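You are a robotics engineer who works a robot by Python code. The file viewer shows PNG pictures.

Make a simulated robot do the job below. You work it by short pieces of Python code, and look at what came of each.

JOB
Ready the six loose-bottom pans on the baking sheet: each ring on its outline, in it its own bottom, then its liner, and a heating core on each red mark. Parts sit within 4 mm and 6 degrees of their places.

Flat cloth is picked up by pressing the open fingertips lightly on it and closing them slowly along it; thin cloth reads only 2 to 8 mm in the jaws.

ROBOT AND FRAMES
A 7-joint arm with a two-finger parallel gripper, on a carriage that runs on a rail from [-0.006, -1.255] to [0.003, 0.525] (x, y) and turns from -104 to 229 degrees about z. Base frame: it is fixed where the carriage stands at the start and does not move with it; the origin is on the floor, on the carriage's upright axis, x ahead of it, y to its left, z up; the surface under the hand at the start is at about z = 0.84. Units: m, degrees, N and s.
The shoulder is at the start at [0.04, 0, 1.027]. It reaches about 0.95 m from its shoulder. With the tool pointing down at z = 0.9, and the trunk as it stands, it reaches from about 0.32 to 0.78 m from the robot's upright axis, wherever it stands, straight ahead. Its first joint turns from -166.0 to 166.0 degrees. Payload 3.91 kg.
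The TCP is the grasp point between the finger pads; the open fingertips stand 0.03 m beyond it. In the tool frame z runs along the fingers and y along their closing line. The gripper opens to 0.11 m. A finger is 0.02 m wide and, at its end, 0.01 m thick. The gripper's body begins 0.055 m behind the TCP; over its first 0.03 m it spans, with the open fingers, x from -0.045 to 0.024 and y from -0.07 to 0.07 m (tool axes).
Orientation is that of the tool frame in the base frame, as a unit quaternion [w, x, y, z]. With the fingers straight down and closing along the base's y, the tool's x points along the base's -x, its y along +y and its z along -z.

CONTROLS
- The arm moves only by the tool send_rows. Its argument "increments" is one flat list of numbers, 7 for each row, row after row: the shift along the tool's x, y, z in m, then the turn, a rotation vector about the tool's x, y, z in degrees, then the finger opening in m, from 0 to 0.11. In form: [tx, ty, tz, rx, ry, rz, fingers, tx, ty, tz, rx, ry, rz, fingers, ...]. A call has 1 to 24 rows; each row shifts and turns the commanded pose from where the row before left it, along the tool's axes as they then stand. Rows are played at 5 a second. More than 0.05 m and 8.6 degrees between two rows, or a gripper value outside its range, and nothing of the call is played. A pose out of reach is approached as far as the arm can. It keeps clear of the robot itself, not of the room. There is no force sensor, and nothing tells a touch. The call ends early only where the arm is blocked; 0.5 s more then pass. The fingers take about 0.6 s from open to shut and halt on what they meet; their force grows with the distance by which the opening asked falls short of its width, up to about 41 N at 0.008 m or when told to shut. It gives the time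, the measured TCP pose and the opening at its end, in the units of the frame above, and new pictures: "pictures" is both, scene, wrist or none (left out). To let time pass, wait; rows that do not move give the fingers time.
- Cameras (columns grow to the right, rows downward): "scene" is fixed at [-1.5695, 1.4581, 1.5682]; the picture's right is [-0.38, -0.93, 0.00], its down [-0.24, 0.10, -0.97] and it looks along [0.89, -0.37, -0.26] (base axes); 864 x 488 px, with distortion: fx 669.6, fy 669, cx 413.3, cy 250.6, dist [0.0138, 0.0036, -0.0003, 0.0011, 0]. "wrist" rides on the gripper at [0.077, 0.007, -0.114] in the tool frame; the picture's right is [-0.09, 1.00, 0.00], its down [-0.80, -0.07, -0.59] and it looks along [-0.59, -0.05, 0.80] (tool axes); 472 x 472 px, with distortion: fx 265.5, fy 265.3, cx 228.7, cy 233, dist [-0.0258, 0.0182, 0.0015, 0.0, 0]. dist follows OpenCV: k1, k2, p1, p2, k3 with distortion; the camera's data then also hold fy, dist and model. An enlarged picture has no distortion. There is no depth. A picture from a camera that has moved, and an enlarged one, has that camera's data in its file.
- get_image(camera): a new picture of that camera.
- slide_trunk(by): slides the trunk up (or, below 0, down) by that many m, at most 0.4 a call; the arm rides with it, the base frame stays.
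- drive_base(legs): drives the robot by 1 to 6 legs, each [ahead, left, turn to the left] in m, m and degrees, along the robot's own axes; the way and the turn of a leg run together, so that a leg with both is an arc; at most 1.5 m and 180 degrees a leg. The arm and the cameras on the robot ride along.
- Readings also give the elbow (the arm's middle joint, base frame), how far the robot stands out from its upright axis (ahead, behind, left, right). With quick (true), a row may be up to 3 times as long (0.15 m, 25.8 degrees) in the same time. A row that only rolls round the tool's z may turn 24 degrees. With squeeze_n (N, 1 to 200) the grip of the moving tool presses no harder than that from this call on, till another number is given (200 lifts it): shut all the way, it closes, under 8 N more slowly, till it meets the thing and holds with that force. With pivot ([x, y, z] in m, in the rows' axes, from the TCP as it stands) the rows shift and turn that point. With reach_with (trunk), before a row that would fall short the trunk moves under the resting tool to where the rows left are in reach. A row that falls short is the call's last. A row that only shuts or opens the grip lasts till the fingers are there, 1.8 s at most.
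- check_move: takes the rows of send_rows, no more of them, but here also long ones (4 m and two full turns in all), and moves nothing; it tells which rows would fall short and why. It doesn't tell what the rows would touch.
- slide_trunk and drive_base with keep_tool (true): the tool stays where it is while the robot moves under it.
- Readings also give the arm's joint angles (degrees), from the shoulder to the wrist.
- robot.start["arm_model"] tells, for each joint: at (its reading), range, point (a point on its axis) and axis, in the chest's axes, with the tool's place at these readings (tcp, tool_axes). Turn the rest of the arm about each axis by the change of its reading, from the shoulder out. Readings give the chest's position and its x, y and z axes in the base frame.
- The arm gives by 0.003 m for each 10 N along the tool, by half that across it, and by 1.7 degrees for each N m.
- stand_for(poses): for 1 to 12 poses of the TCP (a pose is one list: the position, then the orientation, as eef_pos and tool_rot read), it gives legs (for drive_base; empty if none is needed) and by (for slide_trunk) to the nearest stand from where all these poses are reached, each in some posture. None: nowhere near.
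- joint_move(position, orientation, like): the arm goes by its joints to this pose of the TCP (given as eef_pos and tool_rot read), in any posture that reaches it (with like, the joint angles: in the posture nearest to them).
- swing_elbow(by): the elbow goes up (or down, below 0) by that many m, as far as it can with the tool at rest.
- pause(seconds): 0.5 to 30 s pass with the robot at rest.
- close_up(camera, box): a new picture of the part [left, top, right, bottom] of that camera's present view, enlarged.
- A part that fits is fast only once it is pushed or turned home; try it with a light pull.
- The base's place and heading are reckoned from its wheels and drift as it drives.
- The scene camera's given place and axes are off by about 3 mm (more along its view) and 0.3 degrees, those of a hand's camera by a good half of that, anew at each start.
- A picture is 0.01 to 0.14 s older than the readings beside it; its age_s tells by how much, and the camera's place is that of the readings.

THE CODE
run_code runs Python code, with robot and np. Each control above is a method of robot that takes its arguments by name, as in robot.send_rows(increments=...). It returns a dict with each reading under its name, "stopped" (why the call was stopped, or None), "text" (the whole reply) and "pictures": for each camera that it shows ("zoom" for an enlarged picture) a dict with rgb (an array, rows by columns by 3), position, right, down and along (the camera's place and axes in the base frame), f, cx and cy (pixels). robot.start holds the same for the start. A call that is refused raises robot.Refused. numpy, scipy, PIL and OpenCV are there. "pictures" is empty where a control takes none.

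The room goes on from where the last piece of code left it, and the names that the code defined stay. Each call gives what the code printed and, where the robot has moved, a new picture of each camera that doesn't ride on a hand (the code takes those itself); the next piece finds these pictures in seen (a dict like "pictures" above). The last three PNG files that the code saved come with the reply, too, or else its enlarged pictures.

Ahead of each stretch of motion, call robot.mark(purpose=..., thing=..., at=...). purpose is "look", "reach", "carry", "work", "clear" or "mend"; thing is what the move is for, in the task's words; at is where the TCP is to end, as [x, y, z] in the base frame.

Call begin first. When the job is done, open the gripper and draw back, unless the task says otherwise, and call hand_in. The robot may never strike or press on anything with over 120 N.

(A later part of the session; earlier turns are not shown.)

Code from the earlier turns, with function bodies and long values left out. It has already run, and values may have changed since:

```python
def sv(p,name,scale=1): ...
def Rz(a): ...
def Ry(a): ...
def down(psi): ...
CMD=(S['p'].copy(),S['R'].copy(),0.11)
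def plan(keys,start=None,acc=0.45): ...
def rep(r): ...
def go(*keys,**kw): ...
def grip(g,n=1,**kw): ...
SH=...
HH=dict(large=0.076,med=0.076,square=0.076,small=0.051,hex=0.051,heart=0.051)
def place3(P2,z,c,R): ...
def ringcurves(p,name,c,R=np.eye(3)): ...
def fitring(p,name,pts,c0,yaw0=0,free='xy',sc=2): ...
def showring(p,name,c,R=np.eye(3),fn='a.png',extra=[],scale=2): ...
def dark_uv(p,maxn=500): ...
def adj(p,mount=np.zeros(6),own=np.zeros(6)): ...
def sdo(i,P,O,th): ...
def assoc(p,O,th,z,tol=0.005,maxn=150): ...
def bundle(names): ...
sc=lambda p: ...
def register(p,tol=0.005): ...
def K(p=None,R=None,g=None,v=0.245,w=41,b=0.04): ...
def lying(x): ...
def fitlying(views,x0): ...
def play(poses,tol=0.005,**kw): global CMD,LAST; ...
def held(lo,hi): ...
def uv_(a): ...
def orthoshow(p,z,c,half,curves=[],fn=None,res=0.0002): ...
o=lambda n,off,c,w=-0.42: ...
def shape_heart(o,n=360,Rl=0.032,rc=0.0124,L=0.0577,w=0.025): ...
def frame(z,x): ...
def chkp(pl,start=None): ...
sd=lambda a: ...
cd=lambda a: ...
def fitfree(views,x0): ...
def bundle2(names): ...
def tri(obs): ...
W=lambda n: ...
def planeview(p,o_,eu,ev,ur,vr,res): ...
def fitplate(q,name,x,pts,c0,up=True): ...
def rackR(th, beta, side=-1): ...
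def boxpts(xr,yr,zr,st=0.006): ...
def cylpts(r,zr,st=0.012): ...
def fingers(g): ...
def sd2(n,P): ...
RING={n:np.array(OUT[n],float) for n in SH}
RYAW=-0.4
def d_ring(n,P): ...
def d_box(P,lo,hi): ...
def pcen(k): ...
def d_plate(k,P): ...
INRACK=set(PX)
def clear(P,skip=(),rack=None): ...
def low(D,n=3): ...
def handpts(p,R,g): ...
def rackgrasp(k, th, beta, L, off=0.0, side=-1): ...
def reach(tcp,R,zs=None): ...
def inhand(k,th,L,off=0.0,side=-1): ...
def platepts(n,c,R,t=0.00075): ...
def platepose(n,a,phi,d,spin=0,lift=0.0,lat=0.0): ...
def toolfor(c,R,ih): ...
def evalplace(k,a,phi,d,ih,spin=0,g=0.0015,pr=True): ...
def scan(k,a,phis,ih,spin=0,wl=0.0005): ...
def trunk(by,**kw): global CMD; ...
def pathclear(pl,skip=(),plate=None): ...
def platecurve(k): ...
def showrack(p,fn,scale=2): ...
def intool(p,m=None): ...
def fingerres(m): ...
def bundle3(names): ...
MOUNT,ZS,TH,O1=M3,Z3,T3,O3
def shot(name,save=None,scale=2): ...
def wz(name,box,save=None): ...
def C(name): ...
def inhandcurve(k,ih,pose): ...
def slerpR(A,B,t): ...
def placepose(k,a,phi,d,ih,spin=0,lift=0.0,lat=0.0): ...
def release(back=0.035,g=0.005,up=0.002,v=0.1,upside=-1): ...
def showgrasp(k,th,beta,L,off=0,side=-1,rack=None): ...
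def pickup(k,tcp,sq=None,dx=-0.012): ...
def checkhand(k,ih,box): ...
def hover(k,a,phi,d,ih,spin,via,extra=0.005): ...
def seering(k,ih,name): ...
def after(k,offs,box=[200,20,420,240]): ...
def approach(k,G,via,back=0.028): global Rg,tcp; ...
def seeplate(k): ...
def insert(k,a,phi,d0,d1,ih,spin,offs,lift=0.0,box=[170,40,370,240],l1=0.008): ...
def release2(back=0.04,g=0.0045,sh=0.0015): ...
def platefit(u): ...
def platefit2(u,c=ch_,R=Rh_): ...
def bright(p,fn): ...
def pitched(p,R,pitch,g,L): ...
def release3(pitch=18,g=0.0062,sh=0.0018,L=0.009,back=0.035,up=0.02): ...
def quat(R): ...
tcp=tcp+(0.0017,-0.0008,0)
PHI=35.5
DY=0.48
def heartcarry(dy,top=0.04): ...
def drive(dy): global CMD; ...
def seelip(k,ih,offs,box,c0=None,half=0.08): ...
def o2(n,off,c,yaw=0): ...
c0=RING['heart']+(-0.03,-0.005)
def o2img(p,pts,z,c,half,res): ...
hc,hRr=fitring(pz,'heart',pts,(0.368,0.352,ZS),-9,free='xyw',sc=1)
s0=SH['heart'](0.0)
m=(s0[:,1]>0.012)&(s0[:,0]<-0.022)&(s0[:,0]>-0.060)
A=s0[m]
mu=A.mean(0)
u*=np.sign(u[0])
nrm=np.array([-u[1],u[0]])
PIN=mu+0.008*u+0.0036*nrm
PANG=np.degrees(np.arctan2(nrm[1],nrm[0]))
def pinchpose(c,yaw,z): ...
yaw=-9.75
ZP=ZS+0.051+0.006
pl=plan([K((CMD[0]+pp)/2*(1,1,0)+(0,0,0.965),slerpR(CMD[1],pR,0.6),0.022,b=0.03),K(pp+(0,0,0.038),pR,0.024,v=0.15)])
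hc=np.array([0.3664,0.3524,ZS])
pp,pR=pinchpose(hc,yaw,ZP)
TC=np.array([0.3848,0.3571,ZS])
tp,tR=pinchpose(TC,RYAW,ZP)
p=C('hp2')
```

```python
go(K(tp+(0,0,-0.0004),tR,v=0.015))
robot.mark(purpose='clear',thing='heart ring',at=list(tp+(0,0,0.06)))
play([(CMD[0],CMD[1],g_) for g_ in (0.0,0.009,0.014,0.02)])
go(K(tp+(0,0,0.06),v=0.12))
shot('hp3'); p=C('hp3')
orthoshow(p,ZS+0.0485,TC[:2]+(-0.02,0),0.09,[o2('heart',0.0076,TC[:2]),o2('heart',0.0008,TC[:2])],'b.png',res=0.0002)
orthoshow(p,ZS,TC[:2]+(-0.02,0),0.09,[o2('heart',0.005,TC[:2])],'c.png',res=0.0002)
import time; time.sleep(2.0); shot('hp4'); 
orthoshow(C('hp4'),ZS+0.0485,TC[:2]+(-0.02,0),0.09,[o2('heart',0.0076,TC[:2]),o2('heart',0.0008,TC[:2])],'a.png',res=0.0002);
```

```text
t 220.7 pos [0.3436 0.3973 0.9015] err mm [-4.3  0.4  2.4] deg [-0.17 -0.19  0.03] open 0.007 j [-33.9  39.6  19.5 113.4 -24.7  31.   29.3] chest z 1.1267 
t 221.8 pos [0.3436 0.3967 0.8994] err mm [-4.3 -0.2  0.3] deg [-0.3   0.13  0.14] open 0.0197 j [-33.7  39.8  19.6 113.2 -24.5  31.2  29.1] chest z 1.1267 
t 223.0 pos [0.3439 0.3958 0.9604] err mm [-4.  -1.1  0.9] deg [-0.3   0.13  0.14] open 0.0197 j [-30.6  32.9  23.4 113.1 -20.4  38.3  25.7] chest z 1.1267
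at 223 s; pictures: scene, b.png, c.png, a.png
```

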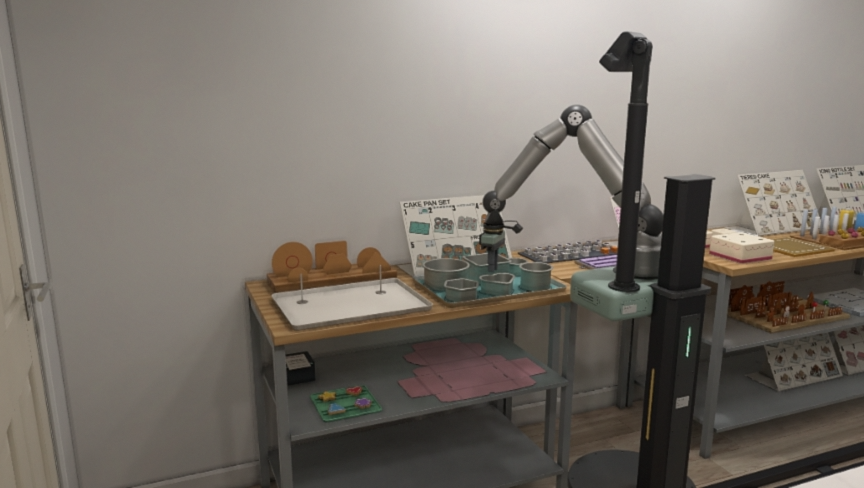

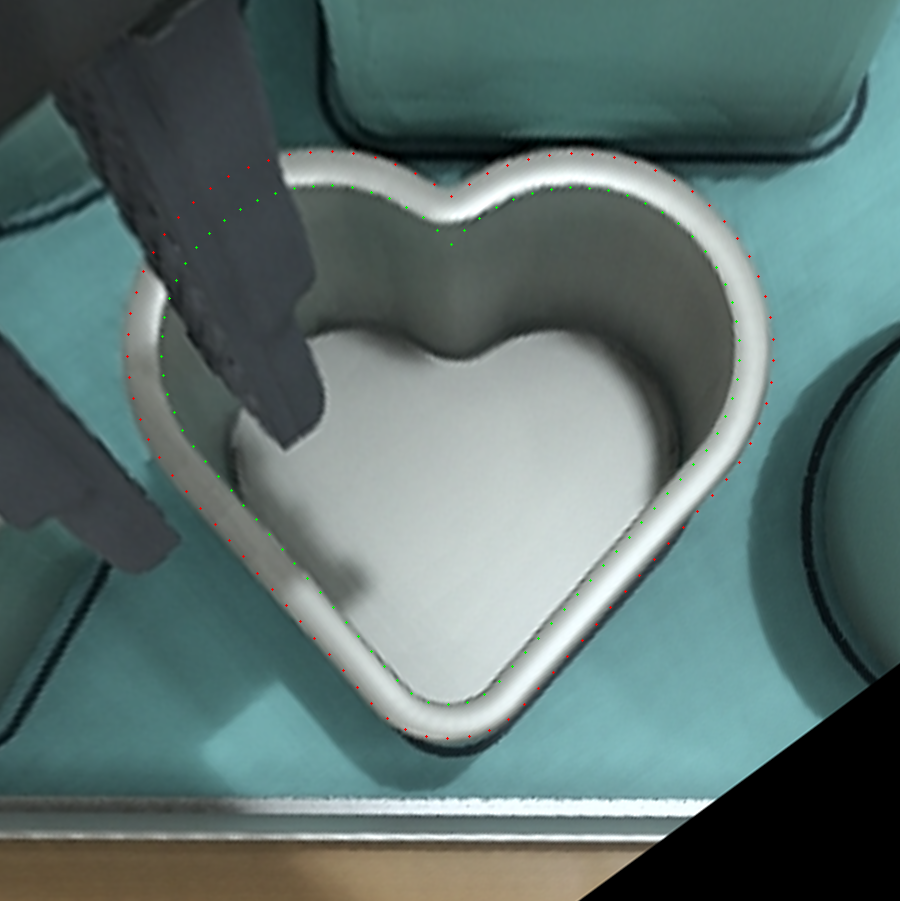

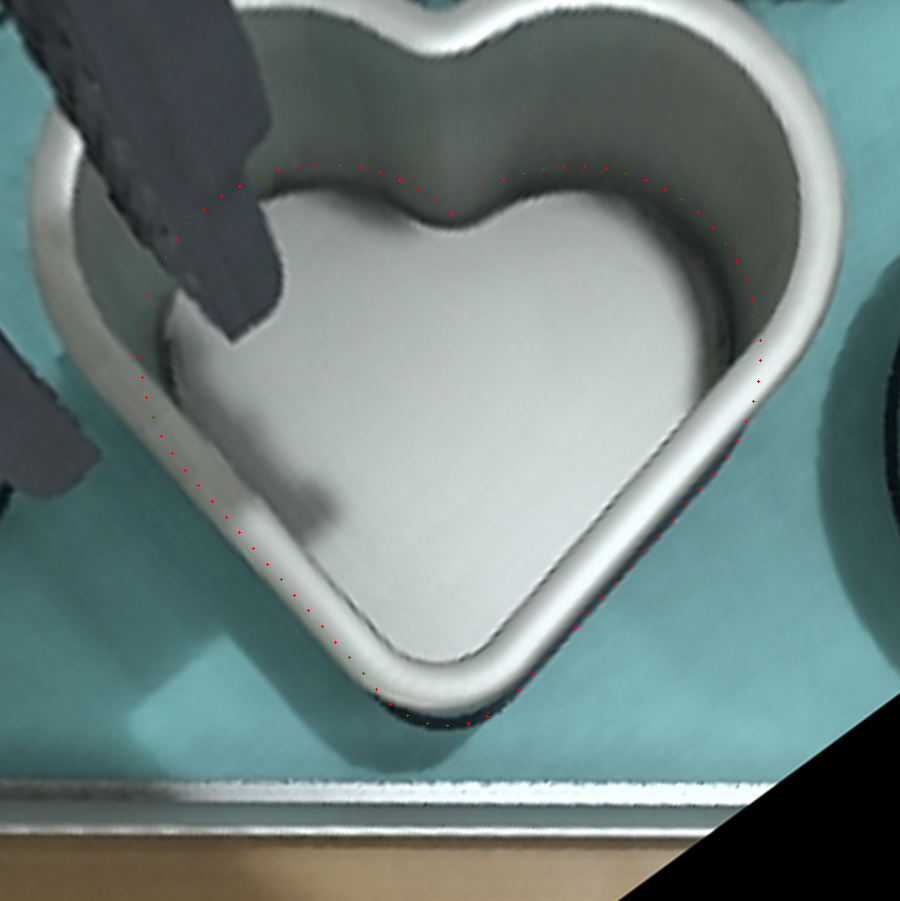

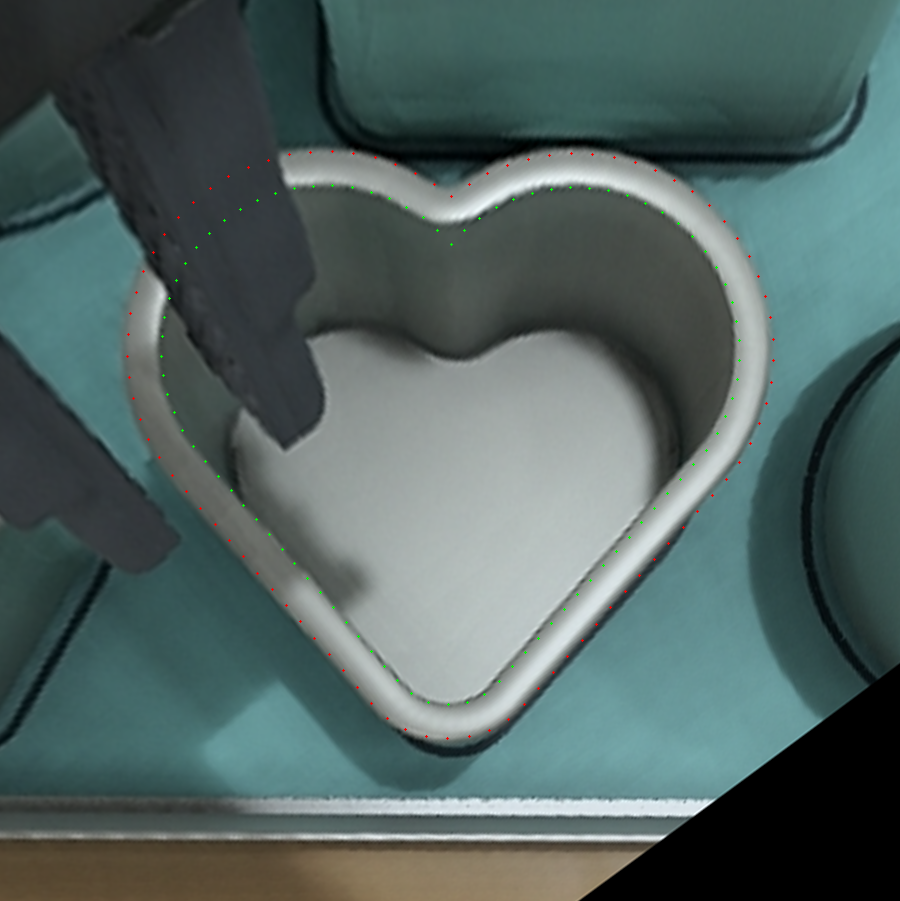

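```python
k='heart_l'; THING='heart liner'; G=dict(th=0,beta=0,L=0.012,off=0)
sweep=[(CMD[0]+(0,y,0),CMD[1],CMD[2]) for y in np.linspace(0,DY,25)]; print(pathclear(sweep))
robot.mark(purpose='reach',thing=THING,at=list(rackgrasp(k,**G)[0]))
drive(DY+0.0012)
pl=approach(k,G,[((0.42,0.83,1.03),0.3,0.06),((0.56,0.73,1.04),0.85,0.05)])
D={}
for q in pl:
    for n,v in clear(handpts(*q)).items(): D[n]=min(D.get(n,9),v)
print(low(D,6)); assert min(D.values())>0.012
play(pl); seeplate(k)
```

```text
ring_hex 36.0 ring_heart 36.0 ring_large 65.5 table 67.5 ring_square 87.4
t 225.9 pos [0.3454 0.8789 0.96  ] err mm [-5.7  2.   0.5] deg [-0.25  0.03 -0.01] open 0.0197 j [-30.6  32.9  23.4 113.  -20.4  38.3  25.6] chest z 1.1268 
[ 0.0008  0.041  -0.    ] [0.0065 0.5186 0.4   ] None
heart_l 17.4 core1 62.1 med_l 63.5 table 73.4 rack 92.1 | grasp med_l 60.2 rack 64.1 table 72.1 max reach 0.660
21 rows: every row is in reach
heart_l 17.4 core1 62.1 med_l 63.5 table 73.4 rack 92.1 card 93.7
t 230.2 pos [0.6685 0.6987 0.9938] err mm [-5.3  2.5  1.7] deg [-0.16  0.49 -0.08] open 0.0157 j [-20.1  51.1  -8.3  67.8   7.2  62.1 101.9] chest z 1.1268
at 230 s; pictures: scene, a.png, b.png
```

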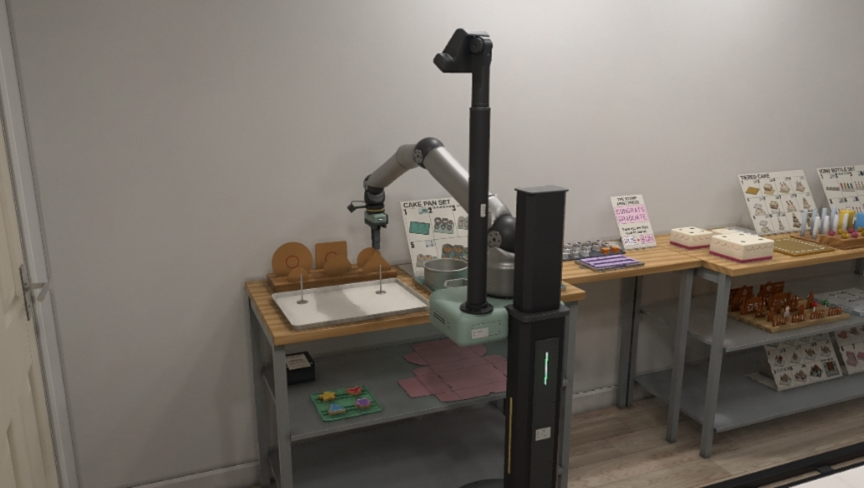

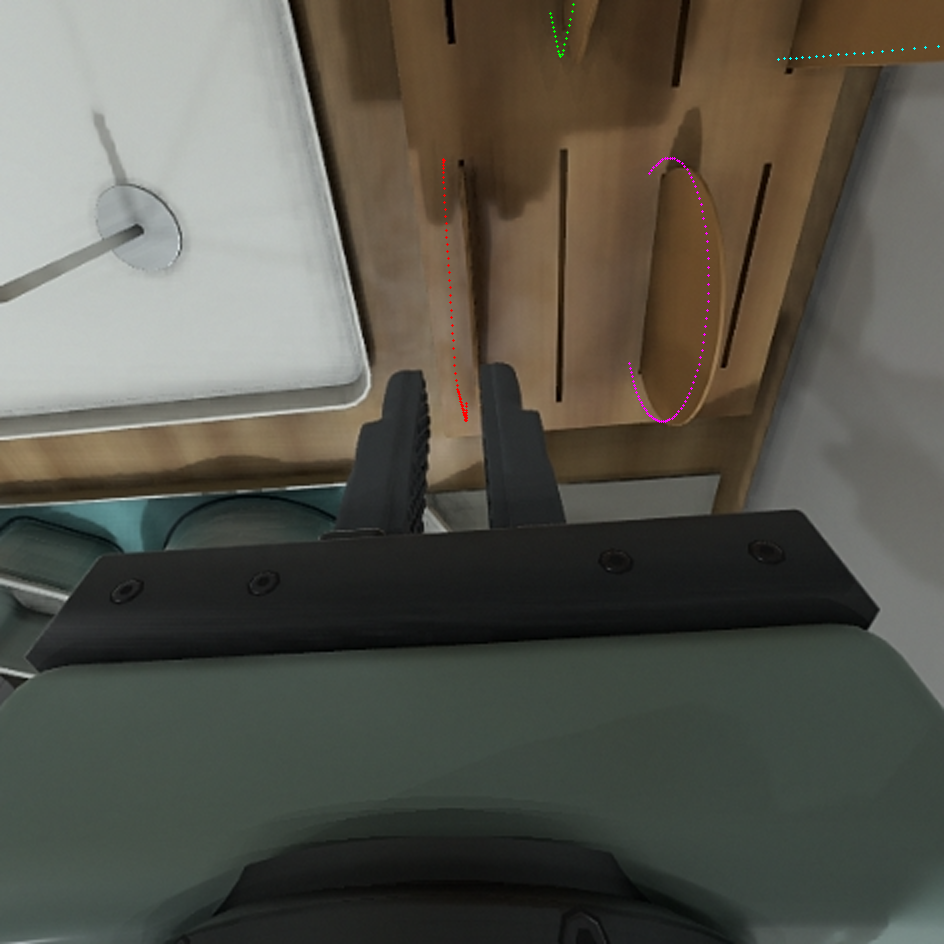

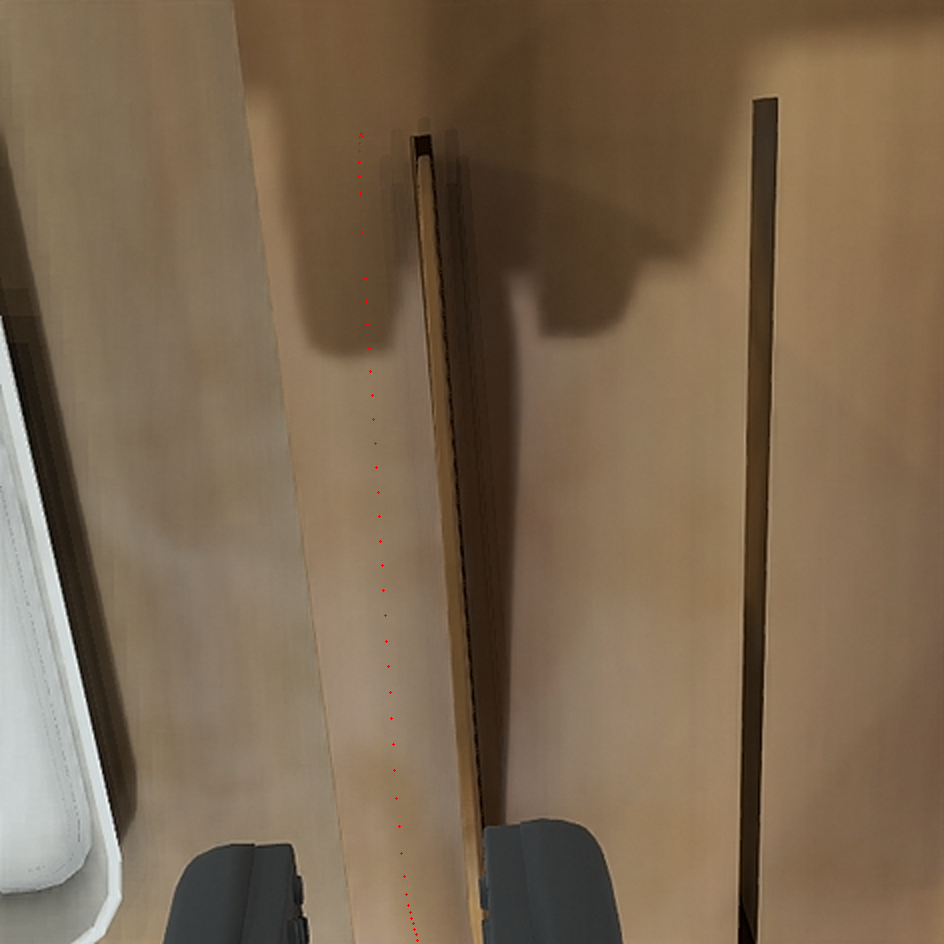

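```python
CMD=(CMD[0]+(-0.0054,0.0019,0),CMD[1],CMD[2])
tcp=tcp+(0.0017,-0.0008,0)
def pickup(k,tcp,sq=None,dx=-0.012,via=None):
    go(*([K(via,v=0.05,b=0.004)] if via is not None else []),K(tcp,v=0.06))
    kw={} if sq is None else dict(squeeze_n=sq)
    grip(0.0,**kw); held(-0.0005,0.004); shot('g_'+k)
    robot.mark(purpose='carry',thing=THING,at=[*RING[k[:-2]],0.93])
    go(K(tcp+(0,0,0.032),v=0.05,b=0.006),K(tcp+(dx,0,0.065),v=0.1)); held(-0.0005,0.004); INRACK.discard(k)
pickup(k,tcp,dx=-0.012,via=tcp+(0,0,0.019))
ih=inhand(k,0,0.012); checkhand(k,ih,[325,205,415,285])
```

```text
t 231.5 pos [0.6746 0.6966 0.9642] err mm [-0.9  1.2  0.1] deg [-0.24  0.24 -0.  ] open 0.0157 j [-19.5  54.   -8.2  66.9   7.5  59.9 101.3] chest z 1.1268 
t 232.1 pos [0.6747 0.6966 0.9643] err mm [-0.8  1.2  0.2] deg [-0.24  0.24 -0.  ] open 0.0002 j [-19.5  54.   -8.2  66.9   7.5  59.9 101.3] chest z 1.1268 
t 233.8 pos [0.6631 0.6965 1.0297] err mm [-0.4  1.1  0.6] deg [-0.24  0.24 -0.  ] open 0.0002 j [-20.3  47.6  -8.8  68.2   7.   65.  101.7] chest z 1.1272
at 234 s; pictures: scene, a.png, b.png
```

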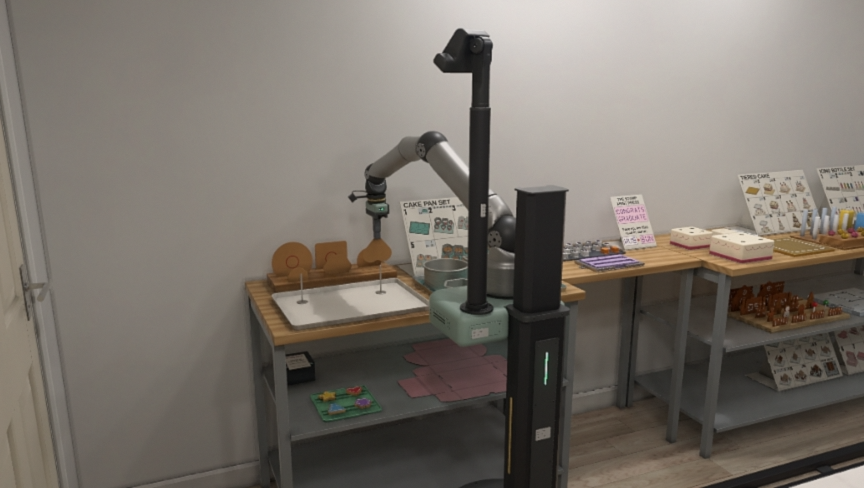

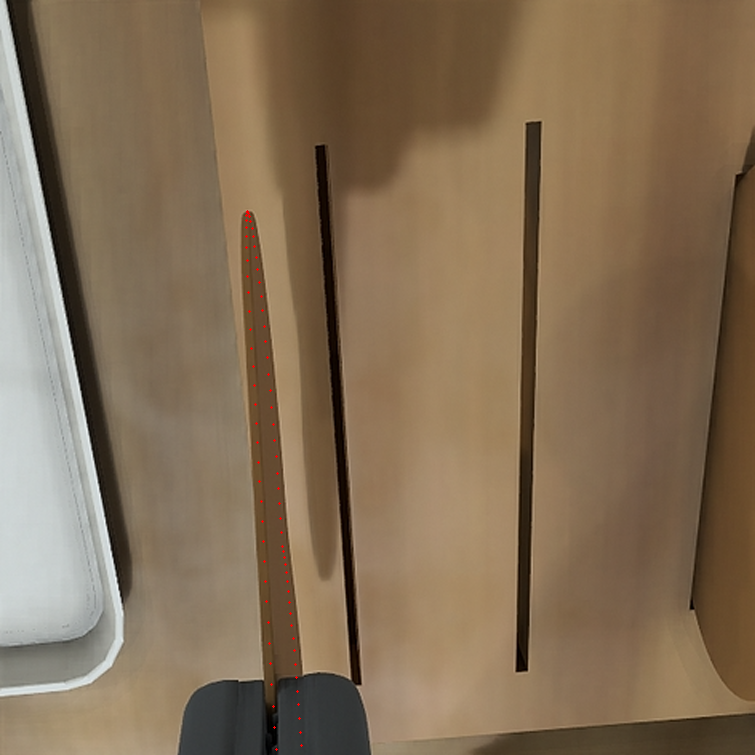

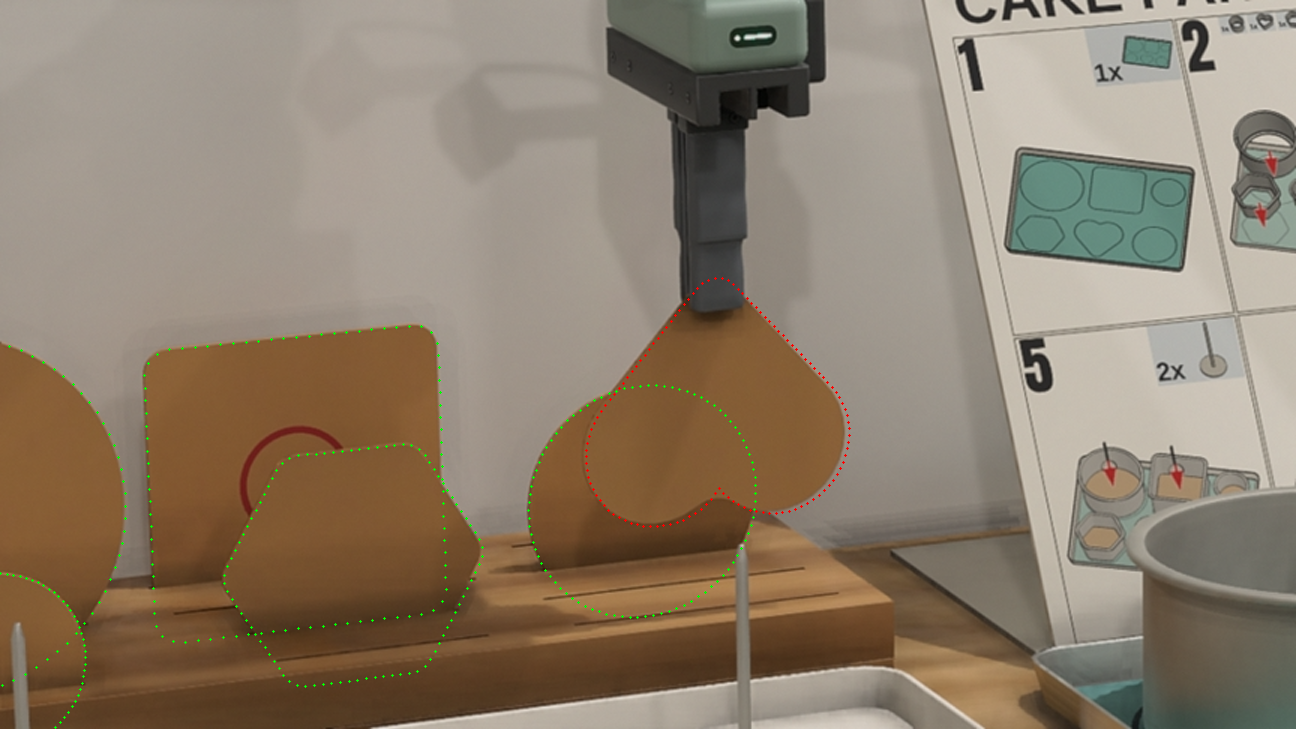

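```python
hp,hR=placepose(k,0,PHI,0.002,ih,0,lift=0.056); fp,_=placepose(k,0,PHI,0.004,ih,0,lift=0.002)
s=np.array([0,DY,0]); Rm=Ry(-12)@down(0)
pl=plan([K(CMD[0]+(-0.035,0.0,0.05),slerpR(CMD[1],Rm,0.15),b=0.04),K((0.50,0.77,1.115),Rm,b=0.08),K(hp+s+(0,0,0.035),hR)])
print(pathclear(pl,plate=('heart',ih))); assert 'every row' in chkp(pl+[(fp+s,hR,0.0)])
robot.mark(purpose='carry',thing=THING,at=list(fp))
play(pl); held(-0.0005,0.004); drive(-DY)
seering(k,ih,'h_'+k)
orthoshow(C('h_'+k),ZS,RING['heart']+(-0.02,0),0.08,[o('heart',0.0012,RING['heart']),o('heart',0.005,RING['heart'])],'c.png',res=0.00016);
```

```text
core1 41.9 rack 54.0 table 61.8 card 76.0 hex_l 77.5
26 rows: every row is in reach
t 236.8 pos [0.4839 0.7766 1.1047] err mm [-0.1  1.3  1.3] deg [-0.13  0.22  0.  ] open 0.0002 j [-27.   18.1   8.5 106.7 -19.6  46.5  41.1] chest z 1.1271 
t 239.7 pos [0.3124 0.8401 1.0031] err mm [-0.1  1.5 -0. ] deg [-0.18  0.18  0.04] open 0.0002 j [-63.2  24.8   9.3 138.1 -95.2  54.7  67.9] chest z 1.1271 
t 242.7 pos [0.3073 0.3627 1.0052] err mm [ 1.3 -1.6  2.1] deg [-0.18  0.25  0.02] open 0.0002 j [-63.2  24.8   9.3 138.1 -95.1  54.7  67.8] chest z 1.1272 
[0.0047 0.5205 0.2   ] [-0.0007  0.0451  0.4   ] None
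at 243 s; pictures: scene, a.png, b.png, c.png
```

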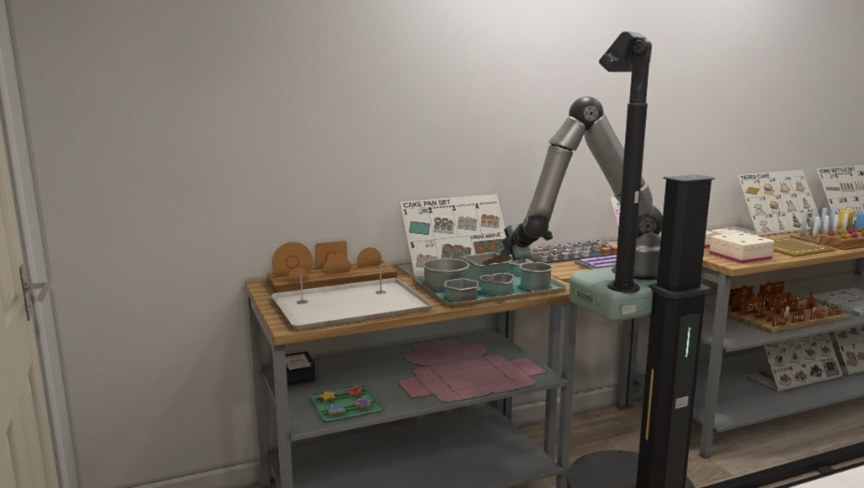

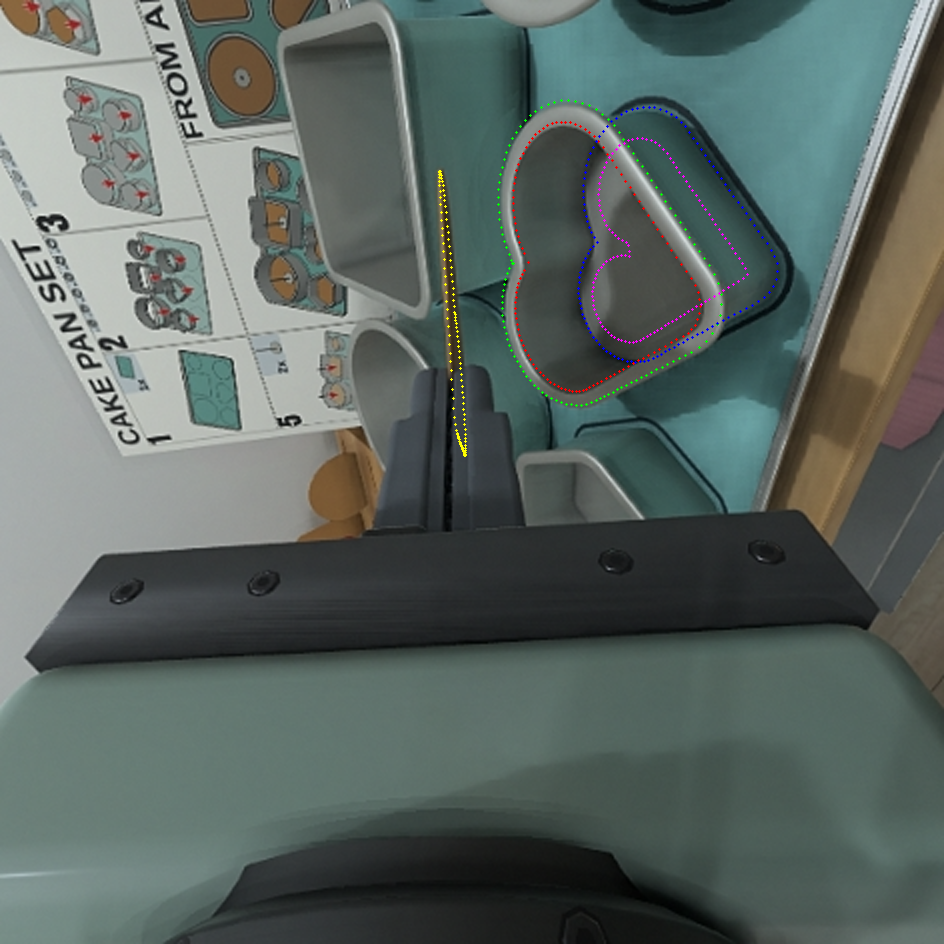

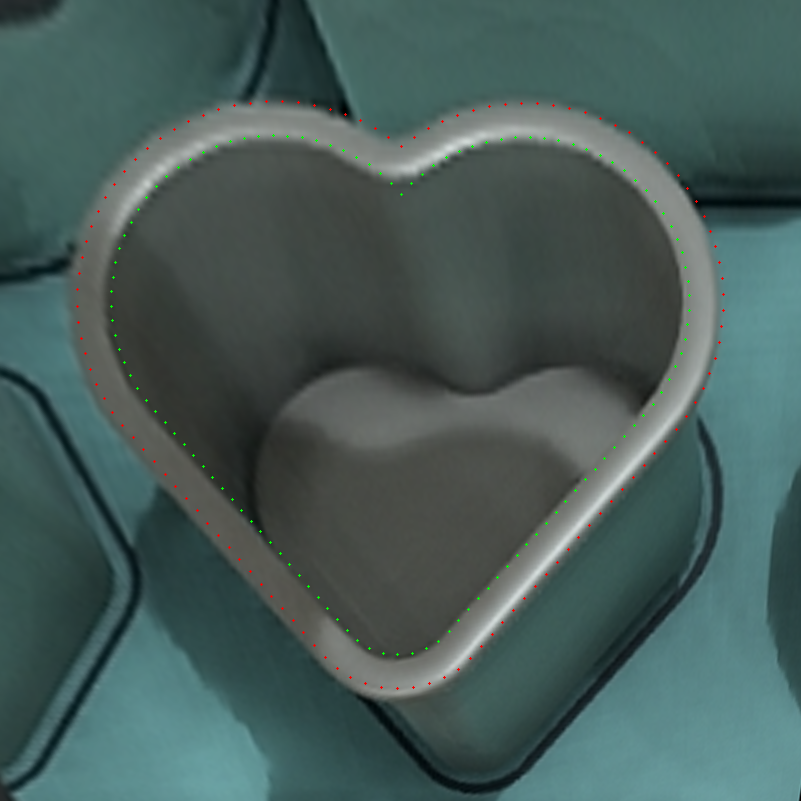

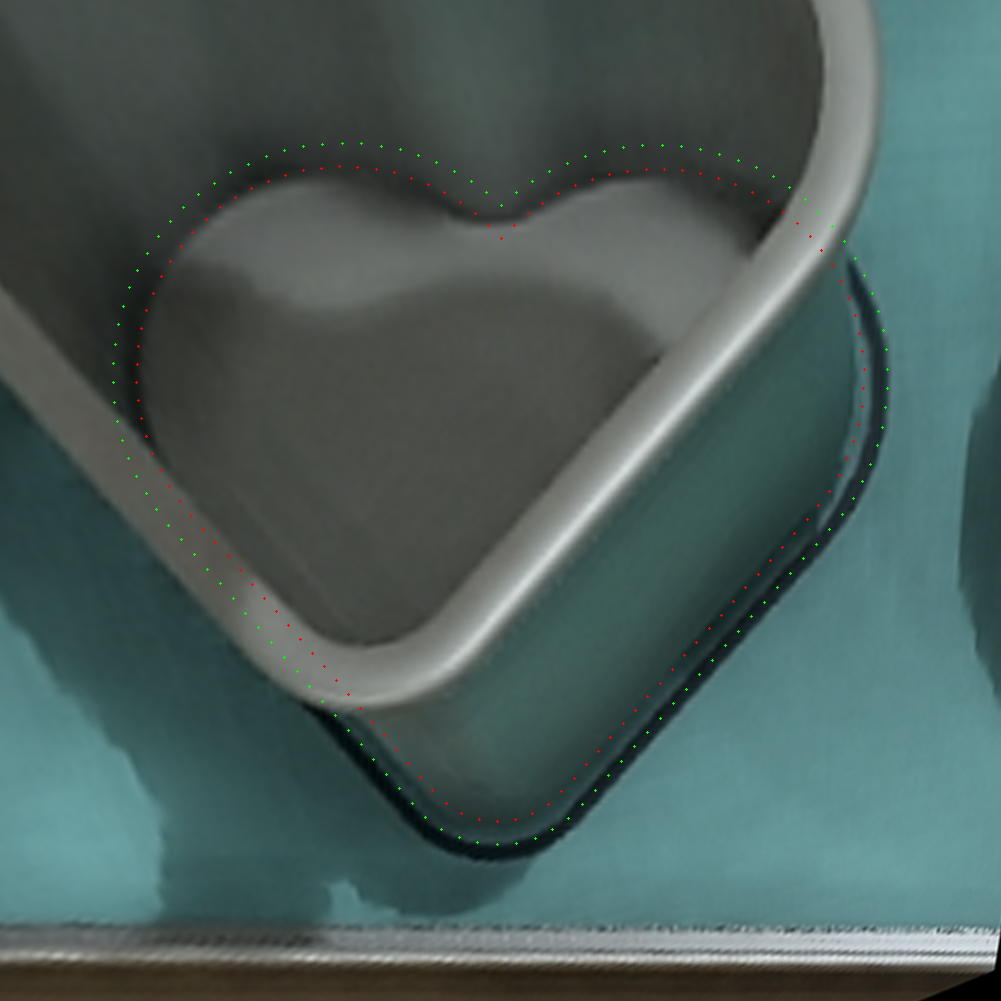

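```python
offs=np.array([-0.0016,0.0009,0])
def insert(k,a,phi,d0,d1,ih,spin,offs,lift=0.0,box=[170,40,370,240],l1=0.008,first=None):
    n=k[:-2]; offs=np.array(offs)
    p0,R_=placepose(k,a,phi,d0,ih,spin,lift=HH[n]-0.002); p1,_=placepose(k,a,phi,d0,ih,spin,lift=lift+l1+0.008); p2,_=placepose(k,a,phi,d1,ih,spin,lift=lift)
    p1b,_=placepose(k,a,phi,d1,ih,spin,lift=lift+l1-0.004)
    pre=[] if first is None else [K(p0+offs+(0,0,first),R_,v=0.1,b=0.005)]
    pl=plan(pre+[K(p0+offs,R_,v=0.04,b=0.003),K(p1+offs,v=0.08,b=0.004),K(p1b+offs,v=0.03,b=0.002),K(p2+offs,v=0.02)]); assert 'every row' in chkp(pl); play(pl)
    shot('p_'+k); showring(C('p_'+k),n,(*RING[n]+offs[:2],ZS),Rz(RYAW),fn='a.png',extra=[inhandcurve(k,ih,CMD)[::3]])
insert(k,0.5,PHI,0.0015,0.0035,ih,0,offs,lift=0.0025,first=0.012)
seelip(k,ih,offs,[180,90,290,200],c0=RING['heart']+(-0.015,0))
```

```text
9 rows: every row is in reach
t 245.5 pos [0.3145 0.3573 0.9152] err mm [ 2.1 -1.6  0.6] deg [-0.15  0.21  0.01] open 0.0002 j [ -62.9   40.5    8.   136.7 -107.5   58.3   84.2] chest z 1.1272
at 245 s; pictures: scene, a.png, c.png, b.png
```

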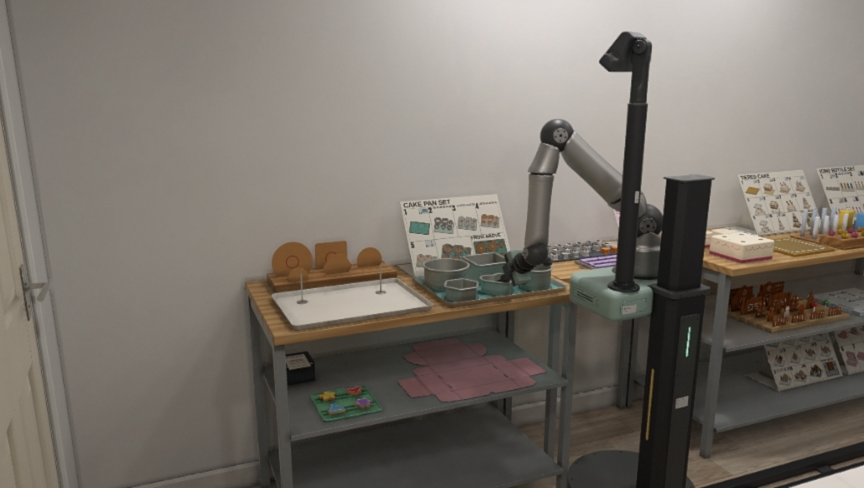

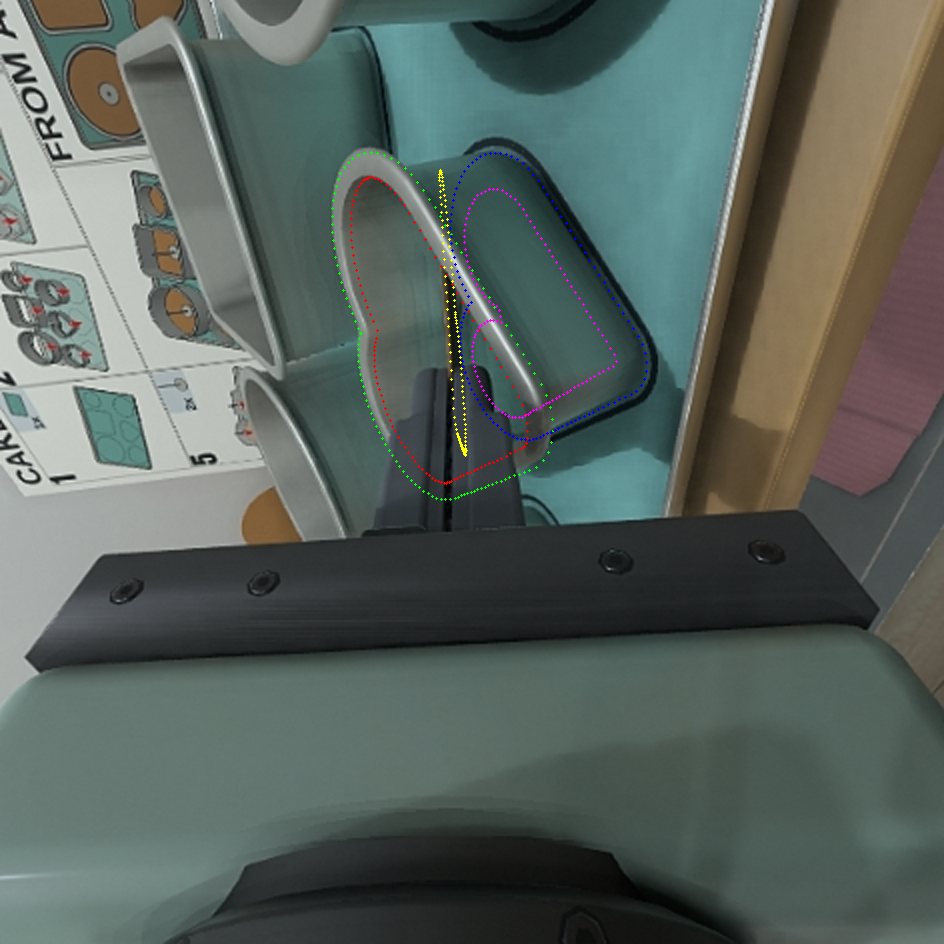

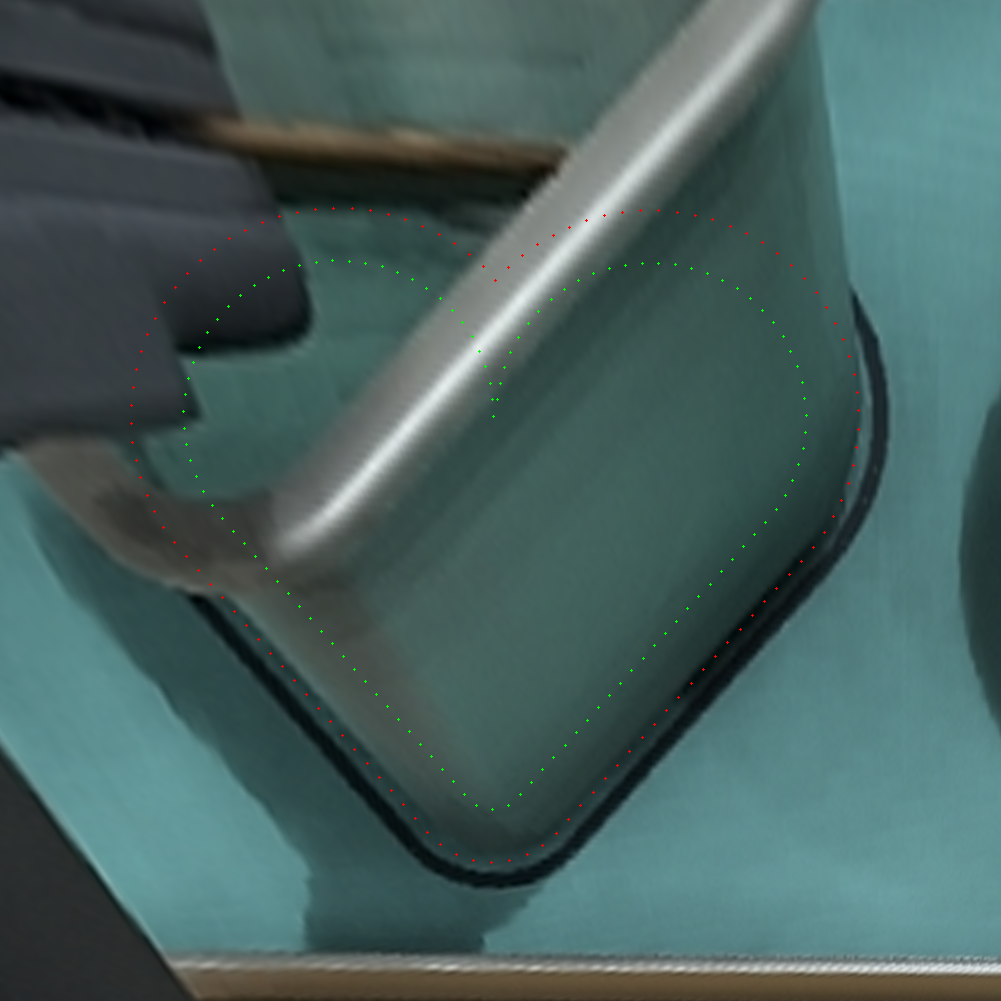

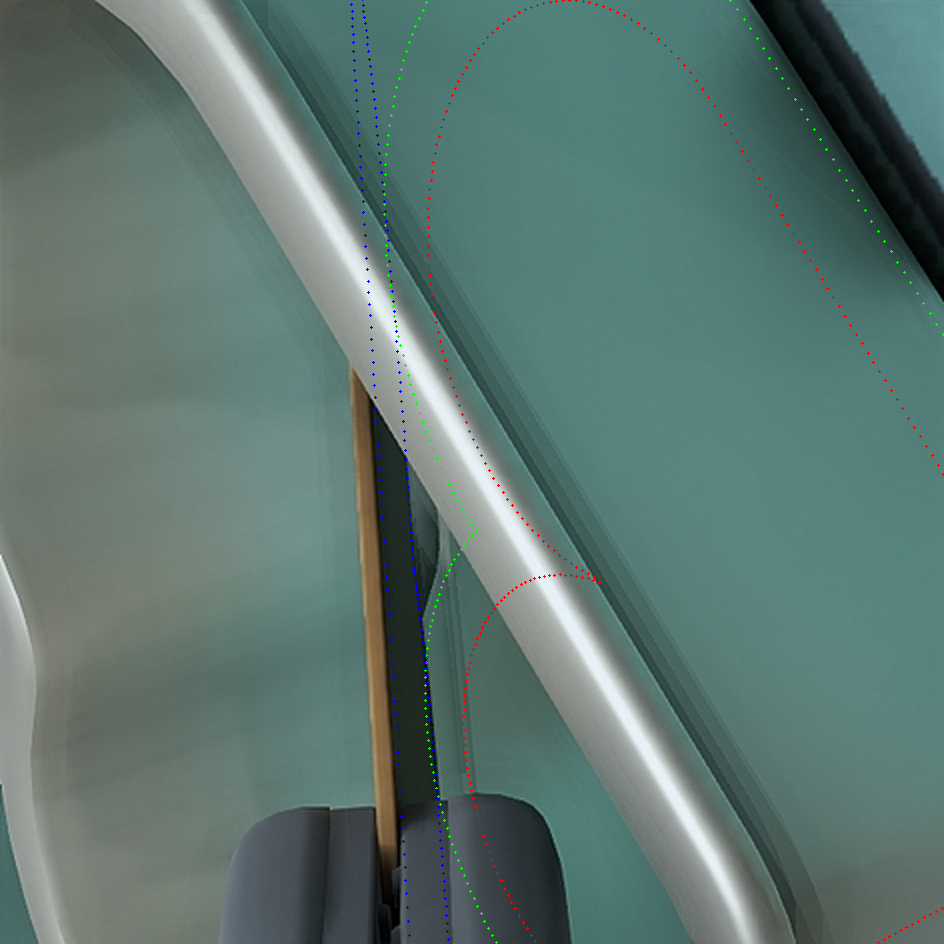

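```python
release3(pitch=15,g=0.0056,sh=0.0015,L=0.011,back=0.035,up=0.03)
def after2(k,offs,half=0.08,c0=None,box=[165,40,345,220],wait=1.5):
    n=k[:-2]; cen=RING[n]+offs[:2]; c0=cen if c0 is None else c0
    shot('r_'+k); orthoshow(C('r_'+k),ZS+0.004,c0,half,[o2(n,-0.0013,cen)],'a.png',res=half/450)
    time.sleep(wait); wz('r_z'+k,box); sv(C('r_z'+k),'b.png',2)
    shot('r2_'+k); orthoshow(C('r2_'+k),ZS,c0,half,[o2(n,0.0012,cen),o2(n,0.005,cen)],'c.png',res=half/450)
after2(k,offs,c0=RING['heart']+(-0.02,0))
```

```text
t 246.0 pos [0.3156 0.3576 0.9164] err mm [ 2.3 -1.3  0.5] deg [-0.15  0.21  0.01] open 0.0065 j [ -62.8   40.2    7.9  136.8 -107.6   58.1   84. ] chest z 1.1272 
t 248.0 pos [0.2972 0.3581 0.9784] err mm [ 2.3 -0.8  2.4] deg [-0.26  0.32  0.15] open 0.0065 j [-56.2  23.3  12.2 137.4 -88.   40.6  57.6] chest z 1.1272
at 248 s; pictures: scene, a.png, b.png, c.png
```

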